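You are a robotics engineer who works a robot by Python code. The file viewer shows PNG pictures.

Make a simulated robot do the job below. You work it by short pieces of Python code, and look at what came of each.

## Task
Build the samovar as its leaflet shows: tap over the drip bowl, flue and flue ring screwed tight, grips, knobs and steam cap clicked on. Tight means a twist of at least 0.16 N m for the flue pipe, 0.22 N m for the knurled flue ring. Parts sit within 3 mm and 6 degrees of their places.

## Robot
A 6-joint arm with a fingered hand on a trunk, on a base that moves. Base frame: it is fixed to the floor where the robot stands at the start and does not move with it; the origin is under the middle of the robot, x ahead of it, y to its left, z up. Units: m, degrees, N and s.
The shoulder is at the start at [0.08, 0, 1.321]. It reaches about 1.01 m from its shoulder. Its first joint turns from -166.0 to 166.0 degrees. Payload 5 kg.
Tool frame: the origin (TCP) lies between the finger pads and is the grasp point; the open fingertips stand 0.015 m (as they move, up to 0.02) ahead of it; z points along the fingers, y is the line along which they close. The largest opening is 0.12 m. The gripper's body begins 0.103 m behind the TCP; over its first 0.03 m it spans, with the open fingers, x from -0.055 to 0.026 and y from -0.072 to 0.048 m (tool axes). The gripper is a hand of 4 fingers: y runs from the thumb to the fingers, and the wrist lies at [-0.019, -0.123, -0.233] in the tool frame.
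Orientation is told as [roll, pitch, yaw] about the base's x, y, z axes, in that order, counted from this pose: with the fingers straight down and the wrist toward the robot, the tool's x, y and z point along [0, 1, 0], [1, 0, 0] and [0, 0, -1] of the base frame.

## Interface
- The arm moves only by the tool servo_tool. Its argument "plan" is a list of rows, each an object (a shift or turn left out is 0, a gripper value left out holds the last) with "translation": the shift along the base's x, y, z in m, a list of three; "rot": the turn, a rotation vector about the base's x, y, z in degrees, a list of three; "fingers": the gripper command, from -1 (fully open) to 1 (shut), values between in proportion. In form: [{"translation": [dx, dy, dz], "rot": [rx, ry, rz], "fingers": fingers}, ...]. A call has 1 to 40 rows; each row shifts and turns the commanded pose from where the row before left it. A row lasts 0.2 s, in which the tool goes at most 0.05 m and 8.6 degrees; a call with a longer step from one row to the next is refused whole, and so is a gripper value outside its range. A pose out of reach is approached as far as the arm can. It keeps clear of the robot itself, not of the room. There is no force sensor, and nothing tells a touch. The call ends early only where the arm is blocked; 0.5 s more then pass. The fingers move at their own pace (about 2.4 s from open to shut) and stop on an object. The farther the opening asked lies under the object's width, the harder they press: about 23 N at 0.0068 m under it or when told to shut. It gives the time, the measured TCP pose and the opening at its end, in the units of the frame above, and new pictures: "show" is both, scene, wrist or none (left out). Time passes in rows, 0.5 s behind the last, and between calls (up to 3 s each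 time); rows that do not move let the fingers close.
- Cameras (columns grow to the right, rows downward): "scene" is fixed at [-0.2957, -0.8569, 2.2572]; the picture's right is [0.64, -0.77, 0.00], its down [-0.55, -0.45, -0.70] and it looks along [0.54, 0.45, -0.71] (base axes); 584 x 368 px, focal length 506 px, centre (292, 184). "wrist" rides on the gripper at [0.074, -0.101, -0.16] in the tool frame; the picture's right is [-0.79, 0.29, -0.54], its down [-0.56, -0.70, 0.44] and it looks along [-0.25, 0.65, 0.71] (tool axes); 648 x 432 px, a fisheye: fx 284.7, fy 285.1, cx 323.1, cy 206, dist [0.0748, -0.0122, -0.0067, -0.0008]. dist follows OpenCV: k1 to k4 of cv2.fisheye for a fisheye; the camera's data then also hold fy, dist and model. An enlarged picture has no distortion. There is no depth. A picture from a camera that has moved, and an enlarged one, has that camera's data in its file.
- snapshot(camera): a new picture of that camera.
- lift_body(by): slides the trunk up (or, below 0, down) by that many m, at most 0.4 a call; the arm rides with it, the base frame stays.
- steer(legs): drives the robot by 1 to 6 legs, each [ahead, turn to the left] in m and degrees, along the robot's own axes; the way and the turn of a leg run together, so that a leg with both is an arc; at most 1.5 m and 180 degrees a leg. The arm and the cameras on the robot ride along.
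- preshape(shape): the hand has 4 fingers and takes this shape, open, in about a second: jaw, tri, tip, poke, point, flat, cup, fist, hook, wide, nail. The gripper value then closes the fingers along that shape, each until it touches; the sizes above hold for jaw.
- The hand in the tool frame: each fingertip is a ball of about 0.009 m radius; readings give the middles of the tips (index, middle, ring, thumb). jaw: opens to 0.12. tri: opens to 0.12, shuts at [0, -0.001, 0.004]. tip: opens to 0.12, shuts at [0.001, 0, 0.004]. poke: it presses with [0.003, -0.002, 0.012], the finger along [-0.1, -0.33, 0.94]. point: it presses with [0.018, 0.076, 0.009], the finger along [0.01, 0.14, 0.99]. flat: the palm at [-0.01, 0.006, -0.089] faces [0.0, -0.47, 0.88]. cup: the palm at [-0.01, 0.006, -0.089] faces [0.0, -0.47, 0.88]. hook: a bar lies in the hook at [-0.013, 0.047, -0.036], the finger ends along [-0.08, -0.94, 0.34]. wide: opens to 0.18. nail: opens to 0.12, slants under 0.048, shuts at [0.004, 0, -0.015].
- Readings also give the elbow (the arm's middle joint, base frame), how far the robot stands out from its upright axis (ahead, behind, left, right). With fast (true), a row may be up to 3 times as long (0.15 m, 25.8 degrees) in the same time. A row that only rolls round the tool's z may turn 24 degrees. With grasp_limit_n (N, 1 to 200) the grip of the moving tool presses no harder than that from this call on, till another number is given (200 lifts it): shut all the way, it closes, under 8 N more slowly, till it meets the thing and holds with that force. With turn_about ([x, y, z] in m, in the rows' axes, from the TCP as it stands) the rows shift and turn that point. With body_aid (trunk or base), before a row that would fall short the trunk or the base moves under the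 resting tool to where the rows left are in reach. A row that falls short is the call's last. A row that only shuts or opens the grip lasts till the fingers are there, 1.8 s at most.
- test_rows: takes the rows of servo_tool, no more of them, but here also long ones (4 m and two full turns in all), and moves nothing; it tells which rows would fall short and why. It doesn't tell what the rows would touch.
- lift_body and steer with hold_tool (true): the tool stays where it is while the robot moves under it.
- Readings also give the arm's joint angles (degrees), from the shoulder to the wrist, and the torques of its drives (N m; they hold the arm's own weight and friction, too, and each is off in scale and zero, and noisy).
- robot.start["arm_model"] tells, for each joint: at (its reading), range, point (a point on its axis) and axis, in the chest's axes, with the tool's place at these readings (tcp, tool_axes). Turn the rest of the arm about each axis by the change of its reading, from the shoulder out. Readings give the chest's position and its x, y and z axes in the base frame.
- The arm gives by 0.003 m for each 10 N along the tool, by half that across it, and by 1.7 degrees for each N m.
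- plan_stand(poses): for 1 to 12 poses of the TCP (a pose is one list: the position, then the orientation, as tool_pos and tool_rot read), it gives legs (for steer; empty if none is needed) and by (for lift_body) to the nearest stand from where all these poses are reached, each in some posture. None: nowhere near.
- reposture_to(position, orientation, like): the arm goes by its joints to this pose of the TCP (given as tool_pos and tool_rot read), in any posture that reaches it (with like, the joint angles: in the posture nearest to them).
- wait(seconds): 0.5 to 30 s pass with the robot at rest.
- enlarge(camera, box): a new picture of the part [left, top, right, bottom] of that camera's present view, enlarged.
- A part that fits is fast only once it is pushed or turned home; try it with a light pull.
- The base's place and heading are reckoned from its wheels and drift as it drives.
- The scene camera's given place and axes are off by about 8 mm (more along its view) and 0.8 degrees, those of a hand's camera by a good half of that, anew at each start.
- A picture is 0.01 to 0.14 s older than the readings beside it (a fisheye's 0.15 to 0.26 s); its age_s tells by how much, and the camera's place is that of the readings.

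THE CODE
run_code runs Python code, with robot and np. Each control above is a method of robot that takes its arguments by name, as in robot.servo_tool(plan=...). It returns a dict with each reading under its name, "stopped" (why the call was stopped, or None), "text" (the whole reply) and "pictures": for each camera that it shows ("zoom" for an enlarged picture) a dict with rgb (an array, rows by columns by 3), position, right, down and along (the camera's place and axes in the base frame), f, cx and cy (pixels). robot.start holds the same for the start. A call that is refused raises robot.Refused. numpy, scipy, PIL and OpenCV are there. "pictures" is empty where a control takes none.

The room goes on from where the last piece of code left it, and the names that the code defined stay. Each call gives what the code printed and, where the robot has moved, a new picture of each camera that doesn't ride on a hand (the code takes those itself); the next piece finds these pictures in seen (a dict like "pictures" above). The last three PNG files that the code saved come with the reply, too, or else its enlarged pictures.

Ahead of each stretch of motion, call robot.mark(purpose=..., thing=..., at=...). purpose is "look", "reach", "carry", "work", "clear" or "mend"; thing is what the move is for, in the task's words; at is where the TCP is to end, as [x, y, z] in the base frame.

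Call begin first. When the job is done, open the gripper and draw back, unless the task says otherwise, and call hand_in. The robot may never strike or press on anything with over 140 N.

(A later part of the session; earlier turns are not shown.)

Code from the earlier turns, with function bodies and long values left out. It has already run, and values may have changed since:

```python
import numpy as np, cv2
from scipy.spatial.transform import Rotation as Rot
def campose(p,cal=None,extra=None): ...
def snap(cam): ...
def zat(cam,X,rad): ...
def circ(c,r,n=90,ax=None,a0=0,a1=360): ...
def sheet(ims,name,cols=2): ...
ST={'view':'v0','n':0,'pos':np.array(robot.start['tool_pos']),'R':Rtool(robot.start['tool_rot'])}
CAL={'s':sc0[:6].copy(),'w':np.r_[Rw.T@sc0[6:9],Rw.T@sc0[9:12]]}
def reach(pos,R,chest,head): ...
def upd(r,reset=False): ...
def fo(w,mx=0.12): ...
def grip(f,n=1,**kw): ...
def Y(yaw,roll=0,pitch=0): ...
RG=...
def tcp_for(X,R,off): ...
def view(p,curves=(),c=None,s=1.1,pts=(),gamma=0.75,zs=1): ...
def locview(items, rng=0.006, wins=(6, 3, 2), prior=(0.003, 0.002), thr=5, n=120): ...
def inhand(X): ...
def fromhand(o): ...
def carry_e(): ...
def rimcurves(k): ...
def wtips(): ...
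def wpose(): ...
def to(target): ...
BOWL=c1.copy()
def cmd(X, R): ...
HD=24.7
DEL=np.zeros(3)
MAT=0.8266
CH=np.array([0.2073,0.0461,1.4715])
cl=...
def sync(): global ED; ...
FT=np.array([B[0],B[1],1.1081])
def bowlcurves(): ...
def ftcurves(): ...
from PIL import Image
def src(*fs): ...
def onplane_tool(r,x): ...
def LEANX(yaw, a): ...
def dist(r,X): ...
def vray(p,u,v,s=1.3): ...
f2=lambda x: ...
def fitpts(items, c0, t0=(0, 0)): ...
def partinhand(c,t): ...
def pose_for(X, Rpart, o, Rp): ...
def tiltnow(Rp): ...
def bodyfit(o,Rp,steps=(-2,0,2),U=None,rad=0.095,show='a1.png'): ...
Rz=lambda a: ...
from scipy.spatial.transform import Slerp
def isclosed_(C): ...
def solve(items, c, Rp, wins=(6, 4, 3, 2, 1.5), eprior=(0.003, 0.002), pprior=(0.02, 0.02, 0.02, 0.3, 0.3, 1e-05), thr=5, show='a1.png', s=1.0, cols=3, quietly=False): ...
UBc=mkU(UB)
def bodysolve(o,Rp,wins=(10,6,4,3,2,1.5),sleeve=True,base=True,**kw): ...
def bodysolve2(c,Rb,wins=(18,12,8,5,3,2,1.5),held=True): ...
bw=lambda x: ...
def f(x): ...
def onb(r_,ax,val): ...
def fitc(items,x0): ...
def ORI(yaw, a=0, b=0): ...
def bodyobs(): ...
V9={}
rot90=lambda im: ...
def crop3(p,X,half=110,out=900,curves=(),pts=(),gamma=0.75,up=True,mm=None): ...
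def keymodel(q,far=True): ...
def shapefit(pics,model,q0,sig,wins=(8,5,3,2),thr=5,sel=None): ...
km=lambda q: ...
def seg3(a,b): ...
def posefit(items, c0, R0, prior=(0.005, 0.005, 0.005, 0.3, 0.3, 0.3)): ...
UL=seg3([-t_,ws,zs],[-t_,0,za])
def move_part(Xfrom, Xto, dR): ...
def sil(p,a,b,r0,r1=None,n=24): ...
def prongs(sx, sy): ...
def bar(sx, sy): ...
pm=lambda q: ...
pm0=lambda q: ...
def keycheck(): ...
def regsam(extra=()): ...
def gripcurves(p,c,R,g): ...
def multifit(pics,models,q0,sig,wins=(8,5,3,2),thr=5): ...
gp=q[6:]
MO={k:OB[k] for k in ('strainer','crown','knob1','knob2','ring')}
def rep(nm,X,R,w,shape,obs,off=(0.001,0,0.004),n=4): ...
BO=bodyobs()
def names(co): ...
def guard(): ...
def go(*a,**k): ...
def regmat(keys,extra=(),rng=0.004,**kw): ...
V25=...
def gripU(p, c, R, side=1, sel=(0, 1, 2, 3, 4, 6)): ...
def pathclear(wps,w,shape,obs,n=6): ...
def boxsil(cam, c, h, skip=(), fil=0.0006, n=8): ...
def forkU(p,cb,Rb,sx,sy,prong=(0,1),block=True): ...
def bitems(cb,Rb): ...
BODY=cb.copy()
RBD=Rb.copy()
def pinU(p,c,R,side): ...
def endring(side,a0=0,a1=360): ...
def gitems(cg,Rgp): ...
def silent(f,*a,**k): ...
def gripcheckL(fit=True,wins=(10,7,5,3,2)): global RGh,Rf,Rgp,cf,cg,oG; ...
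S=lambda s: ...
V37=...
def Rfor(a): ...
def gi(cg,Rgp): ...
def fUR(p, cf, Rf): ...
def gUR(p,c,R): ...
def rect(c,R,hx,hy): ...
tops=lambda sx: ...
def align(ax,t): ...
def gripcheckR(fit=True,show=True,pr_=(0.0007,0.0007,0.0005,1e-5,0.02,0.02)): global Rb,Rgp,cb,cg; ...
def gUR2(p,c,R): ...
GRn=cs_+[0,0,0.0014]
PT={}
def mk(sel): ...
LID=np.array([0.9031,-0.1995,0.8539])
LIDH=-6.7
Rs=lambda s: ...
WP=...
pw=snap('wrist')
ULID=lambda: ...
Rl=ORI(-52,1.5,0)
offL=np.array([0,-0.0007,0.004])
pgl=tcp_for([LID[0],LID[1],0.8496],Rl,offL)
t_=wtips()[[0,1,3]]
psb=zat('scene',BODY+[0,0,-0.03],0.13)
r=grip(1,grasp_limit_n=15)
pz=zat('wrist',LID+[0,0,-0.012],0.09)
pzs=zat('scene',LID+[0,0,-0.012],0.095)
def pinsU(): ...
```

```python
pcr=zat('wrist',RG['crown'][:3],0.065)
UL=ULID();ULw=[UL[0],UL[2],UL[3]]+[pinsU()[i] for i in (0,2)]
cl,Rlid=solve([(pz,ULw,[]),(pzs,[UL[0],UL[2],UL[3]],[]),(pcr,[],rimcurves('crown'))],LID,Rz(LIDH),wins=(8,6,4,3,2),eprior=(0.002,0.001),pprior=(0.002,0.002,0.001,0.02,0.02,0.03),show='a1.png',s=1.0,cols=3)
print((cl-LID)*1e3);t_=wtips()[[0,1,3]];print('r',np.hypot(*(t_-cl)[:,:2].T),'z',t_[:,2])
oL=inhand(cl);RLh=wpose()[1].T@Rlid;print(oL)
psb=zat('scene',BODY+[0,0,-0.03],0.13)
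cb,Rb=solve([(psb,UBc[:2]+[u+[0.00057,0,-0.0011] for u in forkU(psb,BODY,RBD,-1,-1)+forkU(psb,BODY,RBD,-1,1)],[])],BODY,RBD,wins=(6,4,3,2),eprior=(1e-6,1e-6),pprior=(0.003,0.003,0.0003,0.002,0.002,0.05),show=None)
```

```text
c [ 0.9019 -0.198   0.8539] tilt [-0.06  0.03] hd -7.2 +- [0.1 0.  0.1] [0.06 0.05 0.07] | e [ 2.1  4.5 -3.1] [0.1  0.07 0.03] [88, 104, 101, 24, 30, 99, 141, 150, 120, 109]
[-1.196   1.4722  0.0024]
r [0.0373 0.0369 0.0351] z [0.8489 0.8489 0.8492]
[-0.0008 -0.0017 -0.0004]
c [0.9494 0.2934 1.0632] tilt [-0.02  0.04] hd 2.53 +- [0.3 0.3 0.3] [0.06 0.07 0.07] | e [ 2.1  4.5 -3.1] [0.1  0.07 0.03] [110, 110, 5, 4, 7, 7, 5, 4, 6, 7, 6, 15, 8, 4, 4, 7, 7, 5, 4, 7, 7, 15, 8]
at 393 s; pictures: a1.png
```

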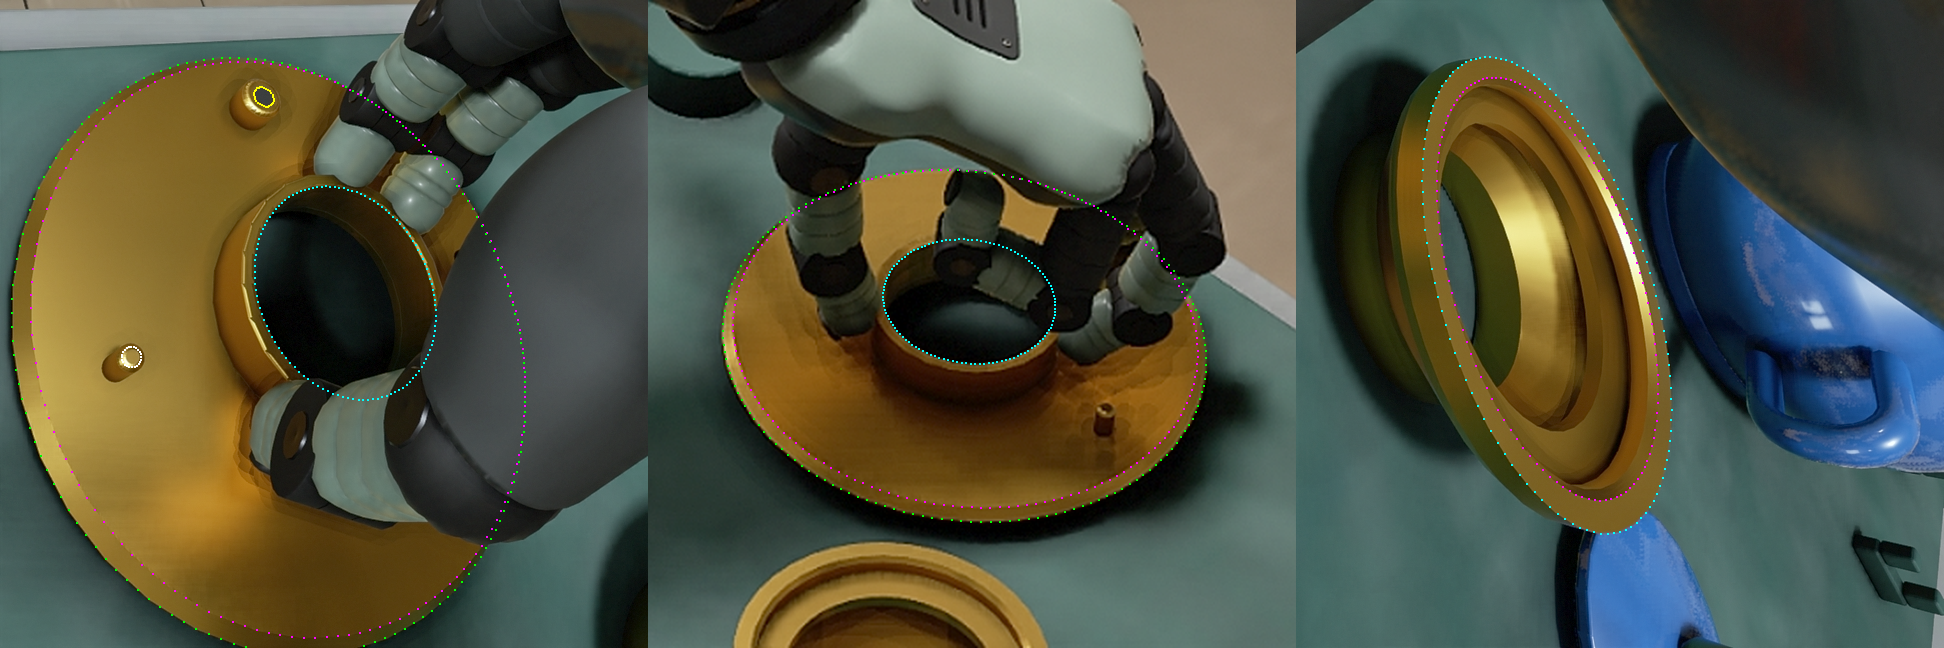

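```python
for dz in (0,0.04,0.085):
    ch=CH+[0,0,dz];print('trunk',dz)
    for nm,X,R_ in [('lidhover',[0.949,0.293,1.150],Y(-43)),('ring+90',[0.949,0.293,1.10],Y(90)),('ring-75',[0.949,0.293,1.10],Y(-75)),('ringhov',[0.949,0.293,1.135],Y(90)),('crown',[0.949,0.293,1.165],Y(-43)),('teapot',[0.949,0.293,1.22],Y(0)),('strainer',[0.949,0.293,1.26],Y(0)),('m ring',[0.681,-0.108,0.84],Y(0)),('m cap',[0.56,-0.485,0.85],Y(-30)),('m teapot',[0.66,-0.41,0.88],Y(-7)),('m crown',[0.756,-0.268,0.865],Y(-43))]:
        q,e=reach(np.array(X),R_,ch,HD);print('  ',nm,q.round(0),round(e,4))
```

```text
trunk 0
   lidhover [  -2.   48.    0.   76.  -36. -105.   54.] 0.0
   ring+90 [ 17.  56.   0.  51.  37. -99. -74.] 0.0
   ring-75 [  -3.   57.    0.   49.  -39. -110.   91.] 0.0
   ringhov [  17.   57.    0.   54.   38. -102.  -71.] 0.0
   crown [  -2.   49.    0.   76.  -36. -107.   53.] 0.0
   teapot [   5.   47.    0.   91.  -12. -103.   13.] 0.0
   strainer [   5.   51.    0.   91.  -12. -107.   12.] 0.0
   m ring [ 61.  -5.   0. 103.  23. -69. -39.] 0.0
   m cap [ 97.  25.   0.  66.  27. -64. -49.] 0.0
   m teapot [ 87.  26.   0.  69.  31. -74. -59.] 0.0
   m crown [ 61.  12.   0.  87.  -4. -62.   7.] 0.0
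trunk 0.04
   lidhover [  -2.   45.    0.   74.  -35. -102.   57.] 0.0
   ring+90 [ 17.  54.   0.  47.  37. -94. -77.] 0.0
   ring-75 [  -3.   56.    0.   44.  -37. -105.   94.] 0.0
   ringhov [ 17.  55.   0.  51.  37. -98. -74.] 0.0
   crown [  -2.   46.    0.   74.  -35. -103.   56.] 0.0
   teapot [  5.  44.   0.  91. -12. -99.  14.] 0.0
   strainer [   5.   47.    0.   91.  -12. -103.   13.] 0.0
   m ring [ 61.  -5.   0.  96.  24. -63. -42.] 0.0
   m cap [ 97.  26.   0.  57.  29. -58. -53.] 0.0
   m teapot [ 87.  27.   0.  61.  32. -68. -63.] 0.0
   m crown [ 61.  12.   0.  80.  -5. -56.   8.] 0.0
trunk 0.085
   lidhover [ -2.  43.   0.  70. -35. -97.  60.] 0.0
   ring+90 [ 17.  54.   0.  39.  37. -88. -82.] 0.0
   ring-75 [ -3.  56.   0.  36. -36. -99.  99.] 0.0
   ringhov [ 17.  54.   0.  45.  37. -93. -78.] 0.0
   crown [ -2.  44.   0.  72. -35. -99.  59.] 0.0
   teapot [  5.  40.   0.  89. -12. -94.  15.] 0.0
   strainer [  5.  43.   0.  90. -12. -98.  14.] 0.0
   m ring [ 61.  -4.   0.  87.  26. -56. -46.] 0.0
   m cap [ 97.  29.   0.  44.  33. -49. -59.] 0.0
   m teapot [ 87.  29.   0.  49.  35. -60. -68.] 0.0
   m crown [ 61.  13.   0.  71.  -5. -48.   8.] 0.0
at 393 s; pictures: none, as the robot has not moved
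```

```python
BODY=np.array([0.9494,0.2934,1.0631]);RBD=Rz(2.4)
LH=2.2;LSEAT=np.array([FT[0],FT[1],BODY[2]+0.0193])
Rt=Rz(LH)@RLh.T;Xh=np.array([FT[0],FT[1],FT[2]+0.0273+0.009])
ED_=np.array([0.002,0.004,-0.002]);ph=Xh-Rt@oL-ED_-Rt@DEL
c0=ST['cp'].copy();Rc0=ST['cR'].copy();sl=Slerp([0,1],Rot.from_matrix([Rc0,Rt]));Rs=lambda s:sl(s).as_matrix()
robot.mark(purpose='carry',thing='lid',at=[float(x) for x in LSEAT])
WP=[(c0+[0,0,0.012],Rc0,None,0.012),(c0+[0,0.008,0.06],Rc0,None,0.03),(np.array([0.915,-0.08,1.06]),Rs(0.4),None),(np.array([0.938,0.11,1.155]),Rs(0.8),None),(ph+[-0.002,-0.03,0.008],Rt,None,0.03),(ph,Rt,None,0.015)]
r=go(*WP,dwell=3);print(r['fingertips'])
CAL[ST['view']]=np.r_[0.002,0.004,-0.003,0,0,0]
pw=snap('wrist');Image.fromarray(pw['rgb']).resize((1296,864)).save('a2.png')
cl=fromhand(oL);Rlid=wpose()[1]@RLh
pz=zat('wrist',cl+[0,0,-0.012],0.09);pzs=zat('scene',cl+[0,0,-0.04],0.11);pB=zat('wrist',BOWL,0.055)
sheet([view(pz,[cl+u@Rlid.T for u in ULw]+ftcurves(),s=1.0),view(pzs,[cl+u@Rlid.T for u in ULw]+[BODY+u@RBD.T for u in UBc[:2]],s=1.0),view(pB,bowlcurves(),s=1.0)],'a1.png',3)
```

```text
[v1059] t=398.5 pos [0.9513, 0.287, 1.1474] rot [0.4, -1.6, -42.7] open 0.0482 | dev mm [ 2.3 -1.3  1.4] deg [ 0.  -0.3 -0.2] | q [-2.0, 46.8, 0.0, 76.7, -36.9, -104.0, 53.9] tq [0.44, 26.95, -1.89, 11.31, -1.03, 1.15, 0.08]  
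[[0.0114, 0.0334, 0.0055], [-0.0123, 0.0332, 0.0055], [-0.0324, -0.0052, -0.0784], [0.0002, -0.0369, 0.0034]]
at 399 s; pictures: scene, a2.png, a1.png
```

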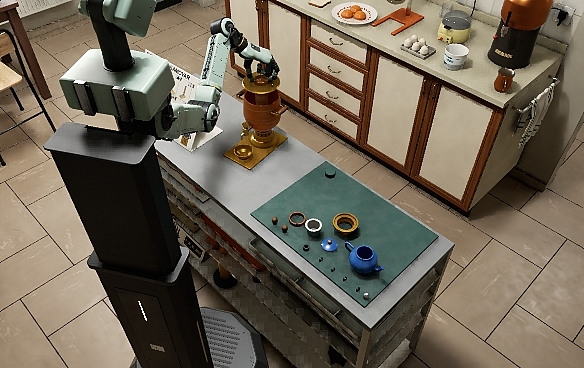

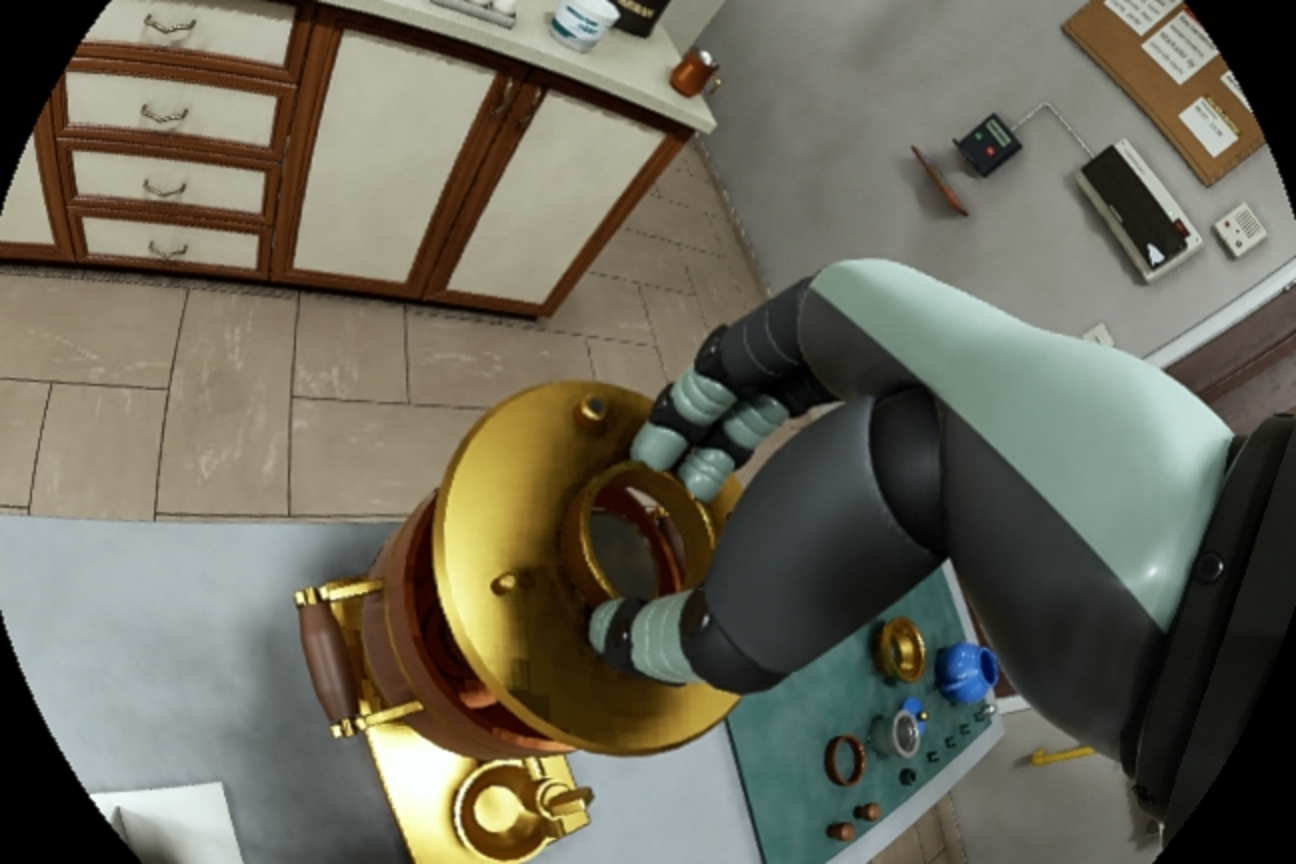

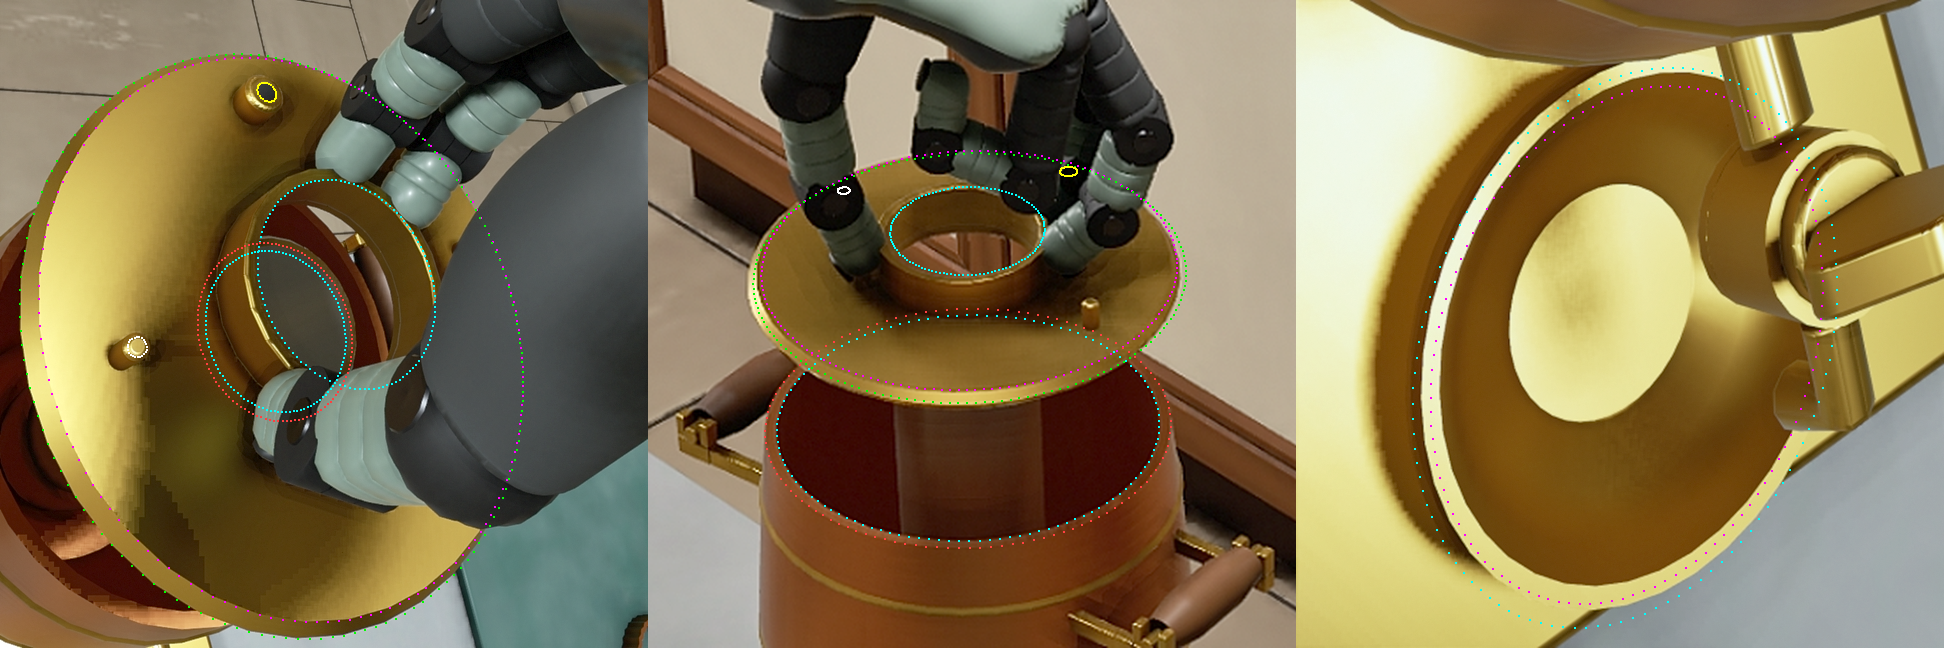

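```python
def lidcheck(show='a1.png',reg=True,flue=True):
    global cl,Rlid
    carry_e();pB=zat('wrist',BOWL,0.055);pC=zat('wrist',RG['crown'][:3],0.08)
    bw=[circ(BOWL,0.037,80,a0=30,a1=260)]
    if reg: silent(locview,[(pB,bw),(pC,rimcurves('crown'))],rng=0.005)
    cl=fromhand(oL);Rlid=wpose()[1]@RLh
    pz=zat('wrist',cl+[0,0,-0.012],0.09);pzs=zat('scene',cl+[0,0,-0.03],0.1)
    fx=[circ(FT,0.0224,40,a0=-85,a1=-5)] if flue else []
    cl,Rlid=solve([(pz,ULw,fx),(pzs,[UL[0],UL[2],UL[3]],[]),(pB,[],bw),(pC,[],rimcurves('crown'))],cl,Rlid,wins=(8,6,4,3,2),eprior=(0.002,0.002),pprior=(0.002,0.002,0.002,0.03,0.03,0.03),show=show,s=0.75,cols=4)
    print('lid-flue',((cl-LSEAT)*1e3).round(1),'in hand',inhand(cl))
lidcheck()
```

```text
c [0.9506 0.293  1.1434] tilt [ 0.27 -0.51] hd 1.91 +- [0.1 0.  0.1] [0.05 0.05 0.07] | e [ 0.9  5.8 -3.2] [ 0.02  0.1  -0.01] [87, 101, 113, 21, 30, 40, 110, 139, 146, 71, 119, 112]
lid-flue [ 1.5  0.3 61. ] in hand [-0.0009 -0.0014  0.0004]
at 399 s; pictures: a1.png
```

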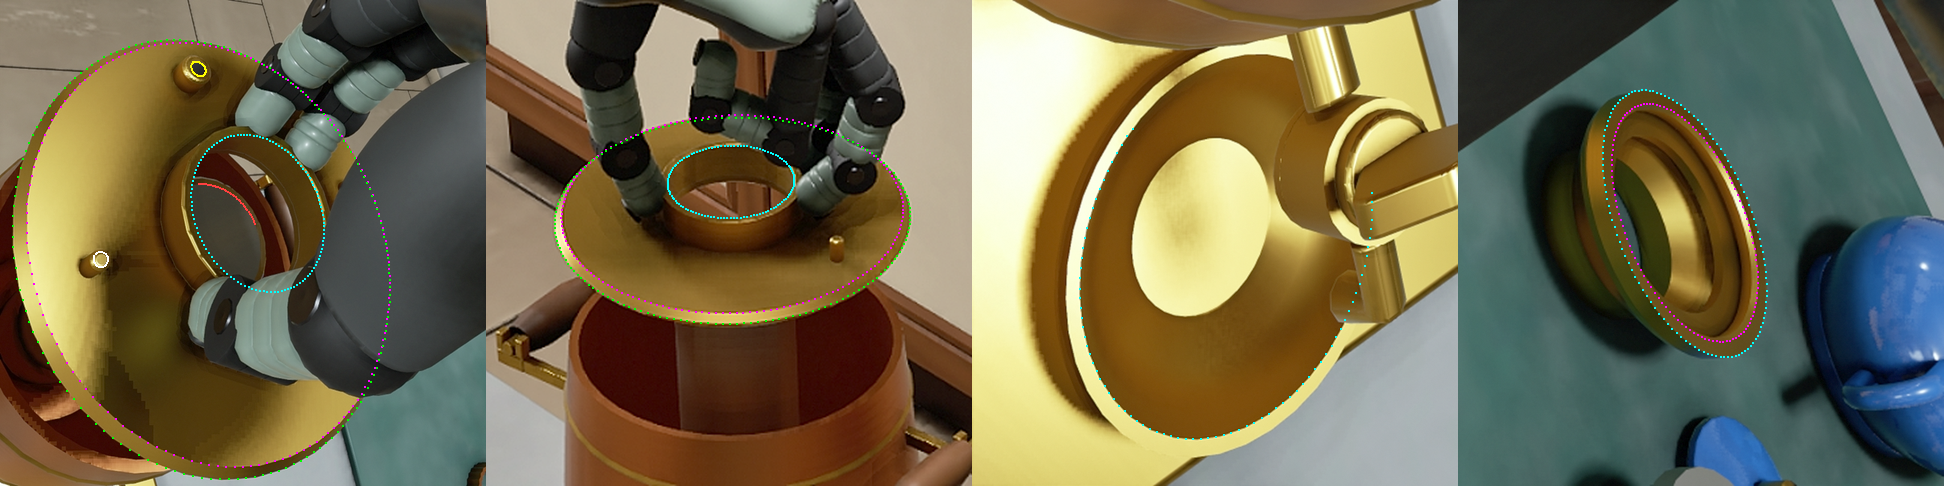

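```python
oL=inhand(cl);RLh=wpose()[1].T@Rlid
p1,R1=pose_for(np.array([FT[0],FT[1],1.136]),Rz(LH),oL,RLh)
r=go((p1,R1,None,0.004),(p1+[0,0,-0.02],R1,None,0.004),dwell=2)
lidcheck()
```

```text
[v1060] t=400.8 pos [0.9488, 0.2885, 1.1213] rot [-0.2, -1.6, -42.1] open 0.0482 | dev mm [1.3 0.4 2.7] deg [-0.1 -0.4  0.1] | q [-2.1, 44.9, 0.0, 75.9, -36.6, -102.0, 55.0] tq [-1.39, 25.23, -0.55, 11.28, -0.71, 0.58, -0.06]  
c [0.948  0.2931 1.1173] tilt [ 0.37 -0.83] hd 2.39 +- [0.1 0.  0.1] [0.05 0.04 0.07] | e [ 1.6  4.7 -2.5] [-0.07 -0.03 -0.  ] [90, 106, 115, 21, 30, 40, 110, 128, 140, 72, 119, 118]
lid-flue [-1.2  0.3 34.9] in hand [-0.0008 -0.0013  0.0003]
at 401 s; pictures: scene, a1.png
```

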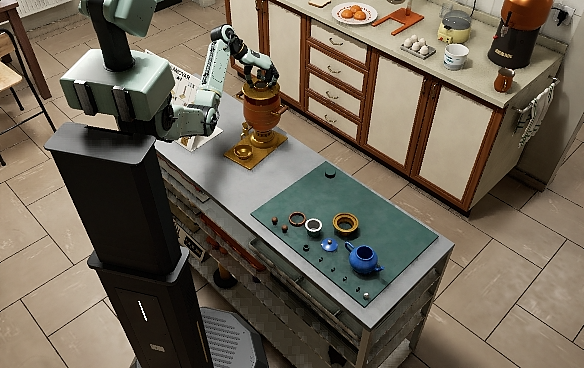

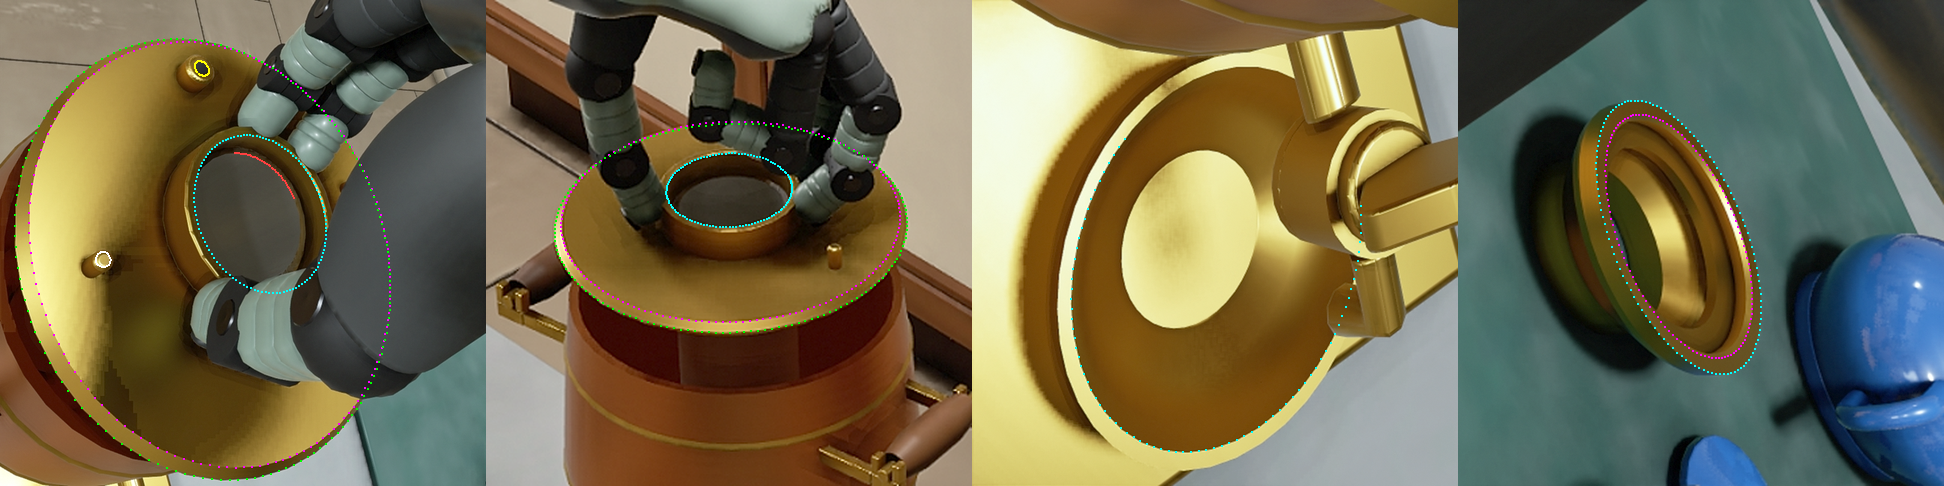

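```python
r=go((ST['cp']+[0.001,-0.0002,-0.003],ST['cR'],None,0.003),(ST['cp']+[0.001,-0.0002,-0.0245],ST['cR'],None,0.005),dwell=2)
lidcheck()
```

```text
[v1061] t=402.9 pos [0.949, 0.2867, 1.0969] rot [-0.2, -1.5, -42.1] open 0.0482 | dev mm [ 0.5 -1.2  2.8] deg [-0.1 -0.3  0.1] | q [-2.0, 43.7, 0.0, 73.8, -36.1, -99.4, 56.8] tq [-0.46, 26.57, -1.37, 12.84, -1.27, 1.16, 0.12]  
c [0.9492 0.293  1.0925] tilt [-0.04 -0.16] hd 2.42 +- [0.1 0.  0.1] [0.05 0.05 0.07] | e [ 1.5  5.  -2.7] [-0.1  -0.03  0.08] [51, 110, 112, 24, 30, 16, 98, 137, 142, 68, 116, 113]
lid-flue [ 0.1  0.3 10.1] in hand [-0.0009 -0.0015  0.0003]
at 403 s; pictures: scene, a1.png
```

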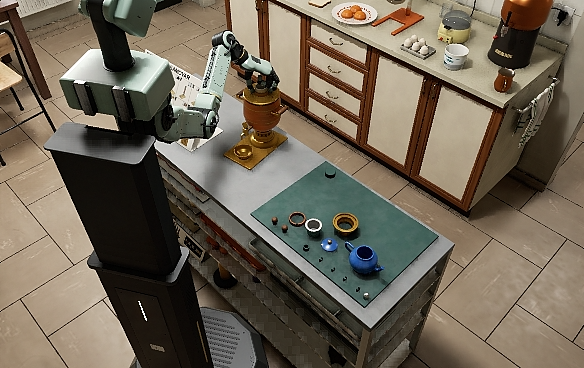

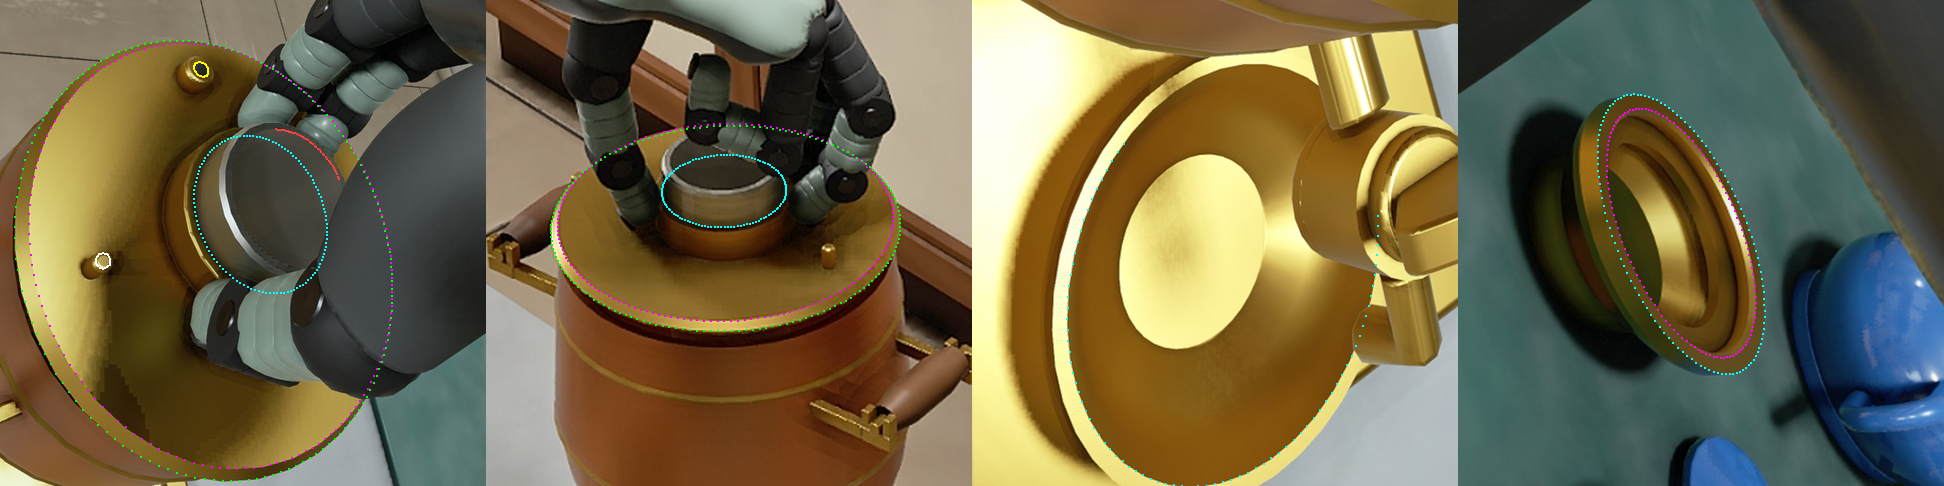

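```python
robot.mark(purpose='work',thing='lid',at=[float(x) for x in LSEAT])
r=go((ST['cp']+[0.0001,0.0001,-0.0112],ST['cR'],None,0.002),dwell=2)
lidcheck()
```

```text
[v1062] t=405.0 pos [0.9507, 0.2888, 1.0866] rot [-0.1, -1.7, -42.1] open 0.0482 | dev mm [2.1 0.8 3.7] deg [-0.1 -0.5  0.1] | q [-2.1, 43.1, 0.0, 73.1, -36.1, -98.3, 57.7] tq [-1.45, 24.14, -1.44, 9.08, -0.63, 0.63, -0.09]  
c [0.9489 0.2935 1.083 ] tilt [-0.18 -0.08] hd 2.43 +- [0.1 0.  0.1] [0.05 0.05 0.07] | e [ 1.6  6.2 -5.3] [ 0.09 -0.03  0.07] [53, 106, 115, 21, 30, 26, 85, 127, 145, 61, 116, 115]
lid-flue [-0.3  0.7  0.6] in hand [-0.0009 -0.0014  0.    ]
at 405 s; pictures: scene, a1.png
```

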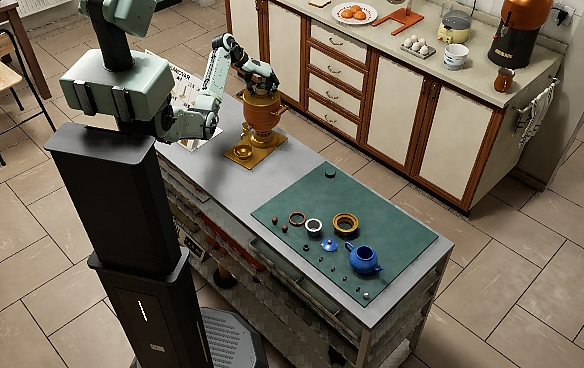

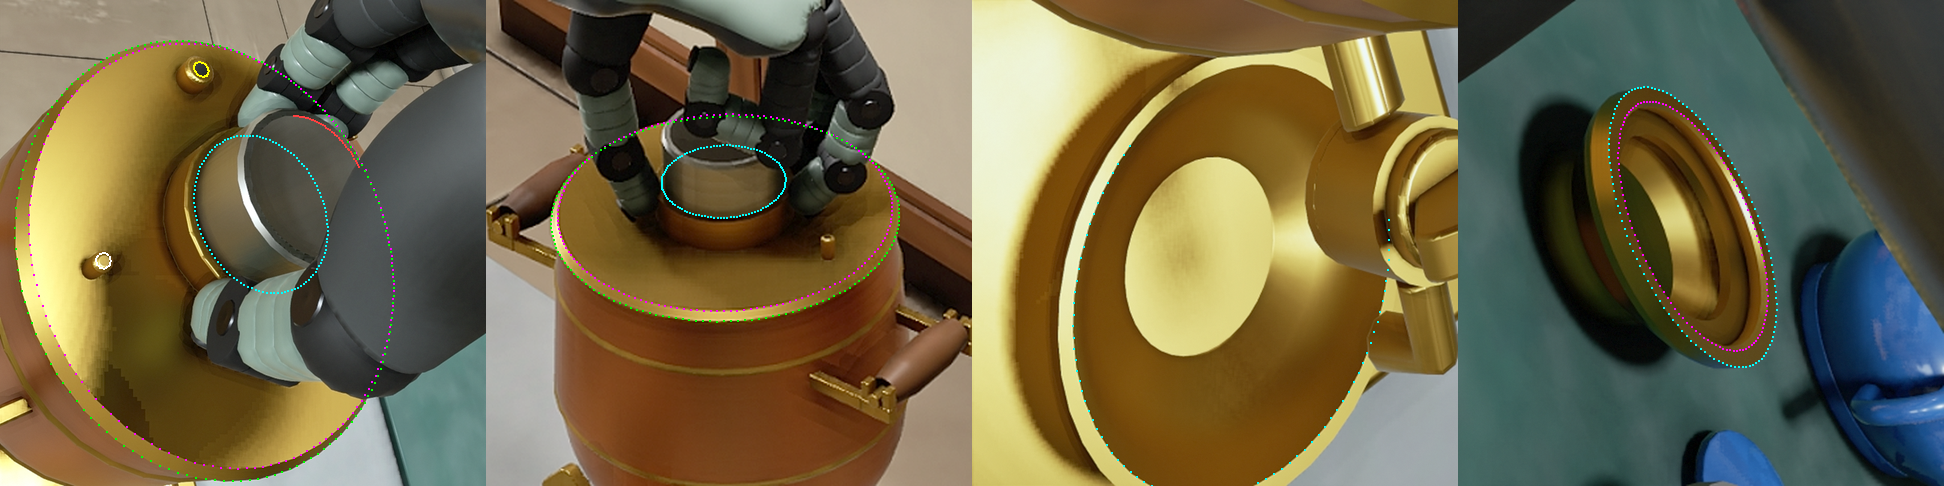

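```python
r=go((ST['cp']+[0,0,-0.002],ST['cR'],None,0.001),dwell=2)
lidcheck(show=None)
pzs=zat('scene',cl+[-0.05,-0.04,-0.02],0.035);pz=zat('wrist',cl+[-0.02,0.07,-0.02],0.035)
sheet([view(pzs,[],s=1.3),view(pz,[],s=1.3)],'a1.png',2)
```

```text
[v1063] t=406.3 pos [0.9497, 0.2873, 1.0866] rot [-0.1, -1.7, -42.1] open 0.0483 | dev mm [ 1.1 -0.7  5.7] deg [-0.1 -0.5  0.1] | q [-2.0, 43.0, 0.0, 73.2, -35.9, -98.3, 57.6] tq [-0.15, 22.24, -0.91, 8.74, -0.76, 0.32, -0.12]  
c [0.9488 0.2931 1.083 ] tilt [ 0.02 -0.1 ] hd 2.44 +- [0.1 0.  0.1] [0.05 0.05 0.07] | e [ 1.4  4.9 -2.3] [-0.09  0.09  0.07] [45, 111, 114, 18, 30, 26, 89, 134, 138, 58, 115, 113]
lid-flue [-0.3  0.3  0.6] in hand [-0.0008 -0.0016 -0.0003]
at 406 s; pictures: scene, a1.png
```

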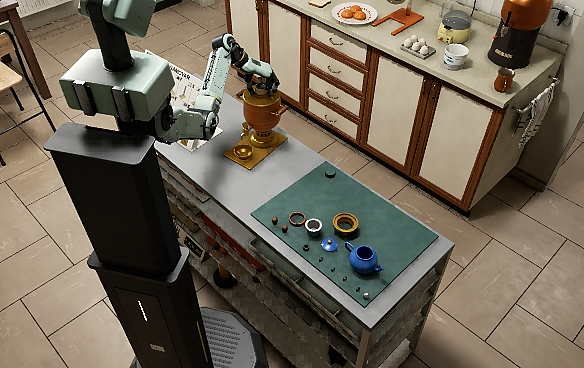

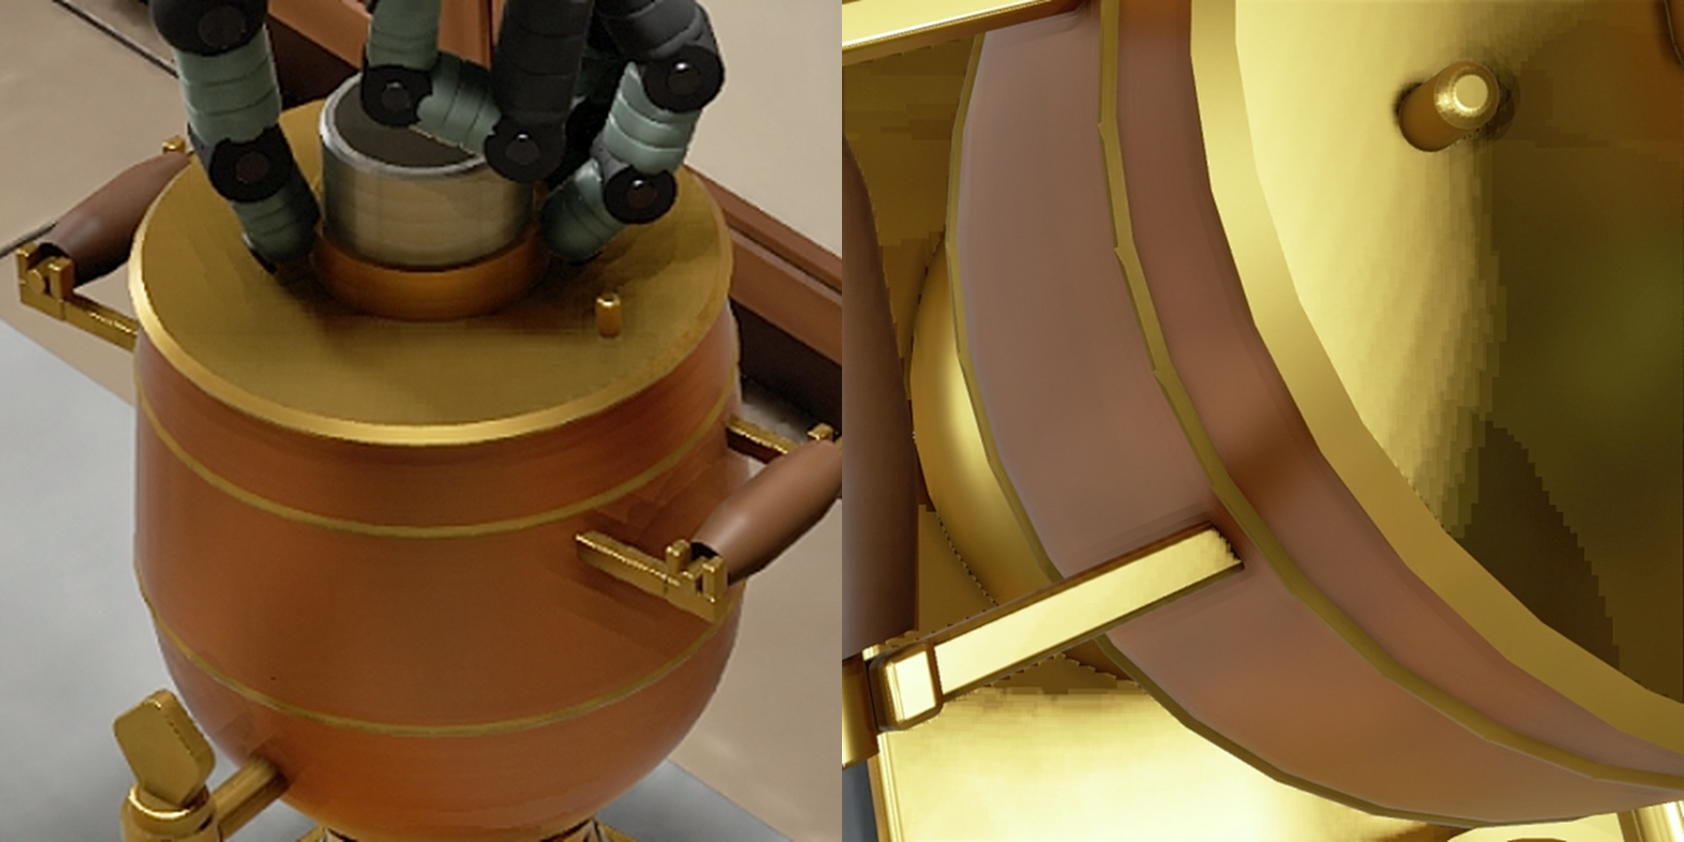

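```python
LIDW=np.array([0.9489,0.2931,1.083]);RLW=Rz(2.44)
c=np.array([0.681,-0.108,0.842])
prg=[V37['ring'],V25['ring'],V9['ring'],zat('wrist',c,0.045),zat('scene',c,0.045)]
def mk(sel):
    def m(q):
        C=[circ([q[0],q[1],q[2]],q[3],120),circ([q[0],q[1],q[2]],q[4],120)]
        return [C[i] for i in sel]
    return m
qR=multifit(prg,[mk([0,1])]*5,[c[0],c[1],c[2],0.0275,0.0315],[0.004]*5,wins=(20,12,8,5,4))
sheet([view(p,mk([0,1])(qR)+[circ([qR[0],qR[1],MAT],qR[4])],s=1.0) for p in prg],'a1.png',3)
```

```text
[ 0.6787 -0.1064  0.8402  0.0277  0.0277] +- [0.01 0.01 0.   0.01 0.01] [184, 158, 206, 190, 240]
at 406 s; pictures: a1.png
```

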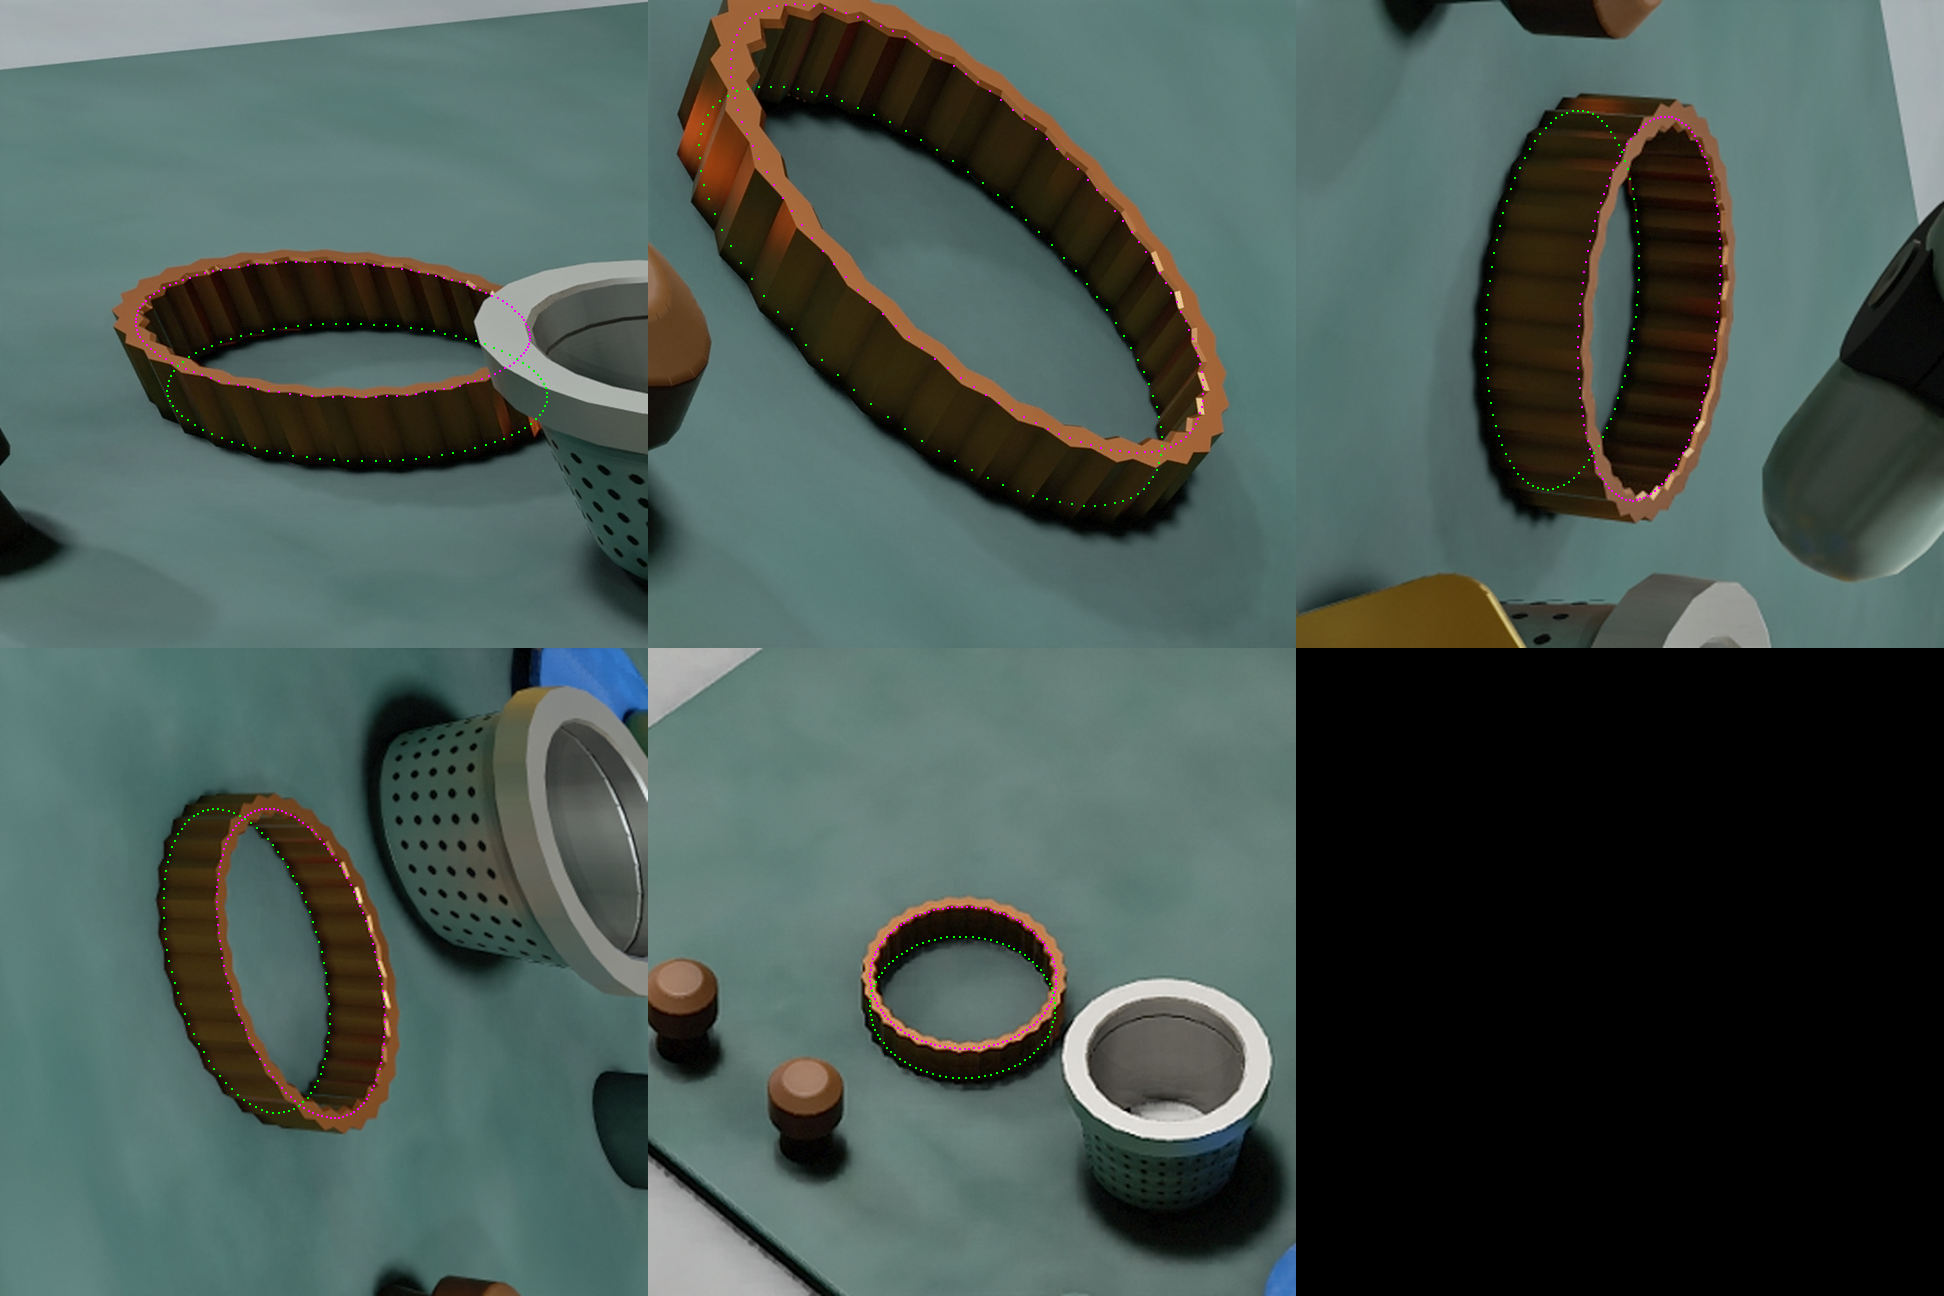

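```python
def mk2(q):
    return [circ([q[0],q[1],q[2]],q[3],160),circ([q[0],q[1],q[2]],q[4],160)]
def mkfar(p):
    cam=campose(p)[1];a=np.degrees(np.arctan2(*(cam-c)[[1,0]]))
    return lambda q:[circ([q[0],q[1],q[2]],q[3],60,a0=a-60,a1=a+60),circ([q[0],q[1],q[2]],q[4],120,a0=a+90,a1=a+270),circ([q[0],q[1],q[2]],q[4],60,a0=a-60,a1=a+60)]
qR=multifit(prg[1:],[mkfar(p) for p in prg[1:]],[0.6787,-0.1064,0.8406,0.027,0.0298],[0.001]*5,wins=(5,4,4))
RING=qR[:3].copy();MO['ring']=(RING[0],RING[1],0.030,MAT,RING[2])
MOx={k:v for k,v in MO.items() if k not in('ring','mat')}
for yw in (10,20,30,40,50): rep(str(yw),[RING[0],RING[1],0.8372],ORI(yw,1.5,0),0.072,'tri',MOx,(0,-0.0007,0.004))
```

```text
[ 0.6785 -0.1064  0.8407  0.0286  0.0284] +- [0.03 0.03 0.02 0.04 0.03] [172, 215, 188, 240]
10 [ 0.679 -0.106  0.841] [ 64.  -3.   0. 101.  30. -73. -52.] 0.0 [(('thumb', 'knob2'), 0), (('ring', 'strainer'), 15), (('thumb', 'strainer'), 42), (('thumb', 'knob1'), 43)]
20 [ 0.679 -0.106  0.841] [ 66.  -0.   0.  98.  34. -79. -62.] 0.0 [(('thumb', 'knob2'), 7), (('ring', 'strainer'), 16), (('thumb', 'strainer'), 33), (('thumb', 'knob1'), 52)]
30 [ 0.679 -0.106  0.841] [ 67.   3.   0.  95.  36. -85. -71.] 0.0 [(('thumb', 'knob2'), 16), (('ring', 'strainer'), 19), (('thumb', 'strainer'), 24), (('thumb', 'knob1'), 60)]
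40 [ 0.679 -0.106  0.841] [ 67.   6.   0.  91.  38. -90. -80.] 0.0 [(('thumb', 'strainer'), 15), (('ring', 'strainer'), 23), (('thumb', 'knob2'), 24), (('thumb', 'kh'), 64)]
50 [ 0.679 -0.106  0.841] [ 67.   9.   0.  87.  39. -96. -88.] 0.0 [(('thumb', 'strainer'), 7), (('ring', 'strainer'), 27), (('thumb', 'knob2'), 33), (('thumb', 'kh'), 62)]
at 406 s; pictures: none, as the robot has not moved
```

```python
robot.mark(purpose='clear',thing='lid',at=[float(x) for x in LIDW+[0,0,0.05]])
r=go((ST['cp']+[0,0,0.003],ST['cR'],None,0.003),dwell=0)
r=grip(fo(0.072))
c0=ST['cp'].copy();Rc0=ST['cR'].copy();Rr=ORI(30,1.5,0);offR=np.array([0,-0.0012,0.0043])
sl=Slerp([0,1],Rot.from_matrix([Rc0,Rr]));Rs=lambda s:sl(s).as_matrix()
ED=np.array([0.003,0.002,-0.001]);pgr=tcp_for([RING[0],RING[1],0.8372],Rr,offR);ph=cmd(pgr+[0,0,0.035],Rr)
BO['lid']=(LIDW[0],LIDW[1],0.075,1.063,1.068);BO['collar']=(LIDW[0],LIDW[1],0.03,1.063,1.083)
WP=[(c0+[0,0,0.03],Rc0,None,0.02),(c0+[-0.005,-0.01,0.058],Rs(0.03),None,0.035),(np.array([0.88,0.18,1.14]),Rs(0.25),None),(np.array([0.73,-0.05,0.99]),Rs(0.8),None),(ph+[0.003,0.005,0.03],Rr,None,0.035),(ph,Rr,None,0.02)]
pathclear(WP,0.072,'tri',{**MO,**BO})
r=go(*WP[:2],dwell=0) if False else None
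```

```text
[v1064] t=407.1 pos [0.9496, 0.2875, 1.087] rot [-0.2, -1.5, -42.1] open 0.0483 | dev mm [ 1.  -0.5  3.1] deg [-0.1 -0.3  0.1] | q [-2.0, 43.1, 0.0, 73.1, -36.0, -98.5, 57.5] tq [-0.63, 26.76, -0.97, 11.57, -1.02, 0.85, -0.05]  
[v1065] t=408.6 pos [0.9497, 0.2877, 1.0868] rot [-0.2, -1.5, -42.1] open 0.0723 | dev mm [ 1.1 -0.3  2.9] deg [-0.1 -0.3  0.1] | q [-2.0, 43.1, 0.0, 73.1, -36.0, -98.4, 57.6] tq [-0.55, 24.57, -0.77, 10.16, -1.13, 0.85, -0.05]  
[0.949 0.288 1.114] (('thumb', 'collar'), 2) q6 -101 q4 74 err 0.0
[0.944 0.278 1.142] (('thumb', 'flue'), 7) q6 -104 q4 76 err 0.0
[0.88 0.18 1.14] (('thumb', 'flue'), 29) q6 -106 q4 87 err 0.0
[ 0.73 -0.05  0.99] (('index', 'f-1-1110'), 74) q6 -103 q4 116 err 0.0
[ 0.679 -0.103  0.908] (('thumb', 'strainer'), 40) q6 -93 q4 105 err 0.0
[ 0.676 -0.108  0.878] (('thumb', 'knob2'), 24) q6 -93 q4 100 err 0.0
at 409 s; pictures: scene
```

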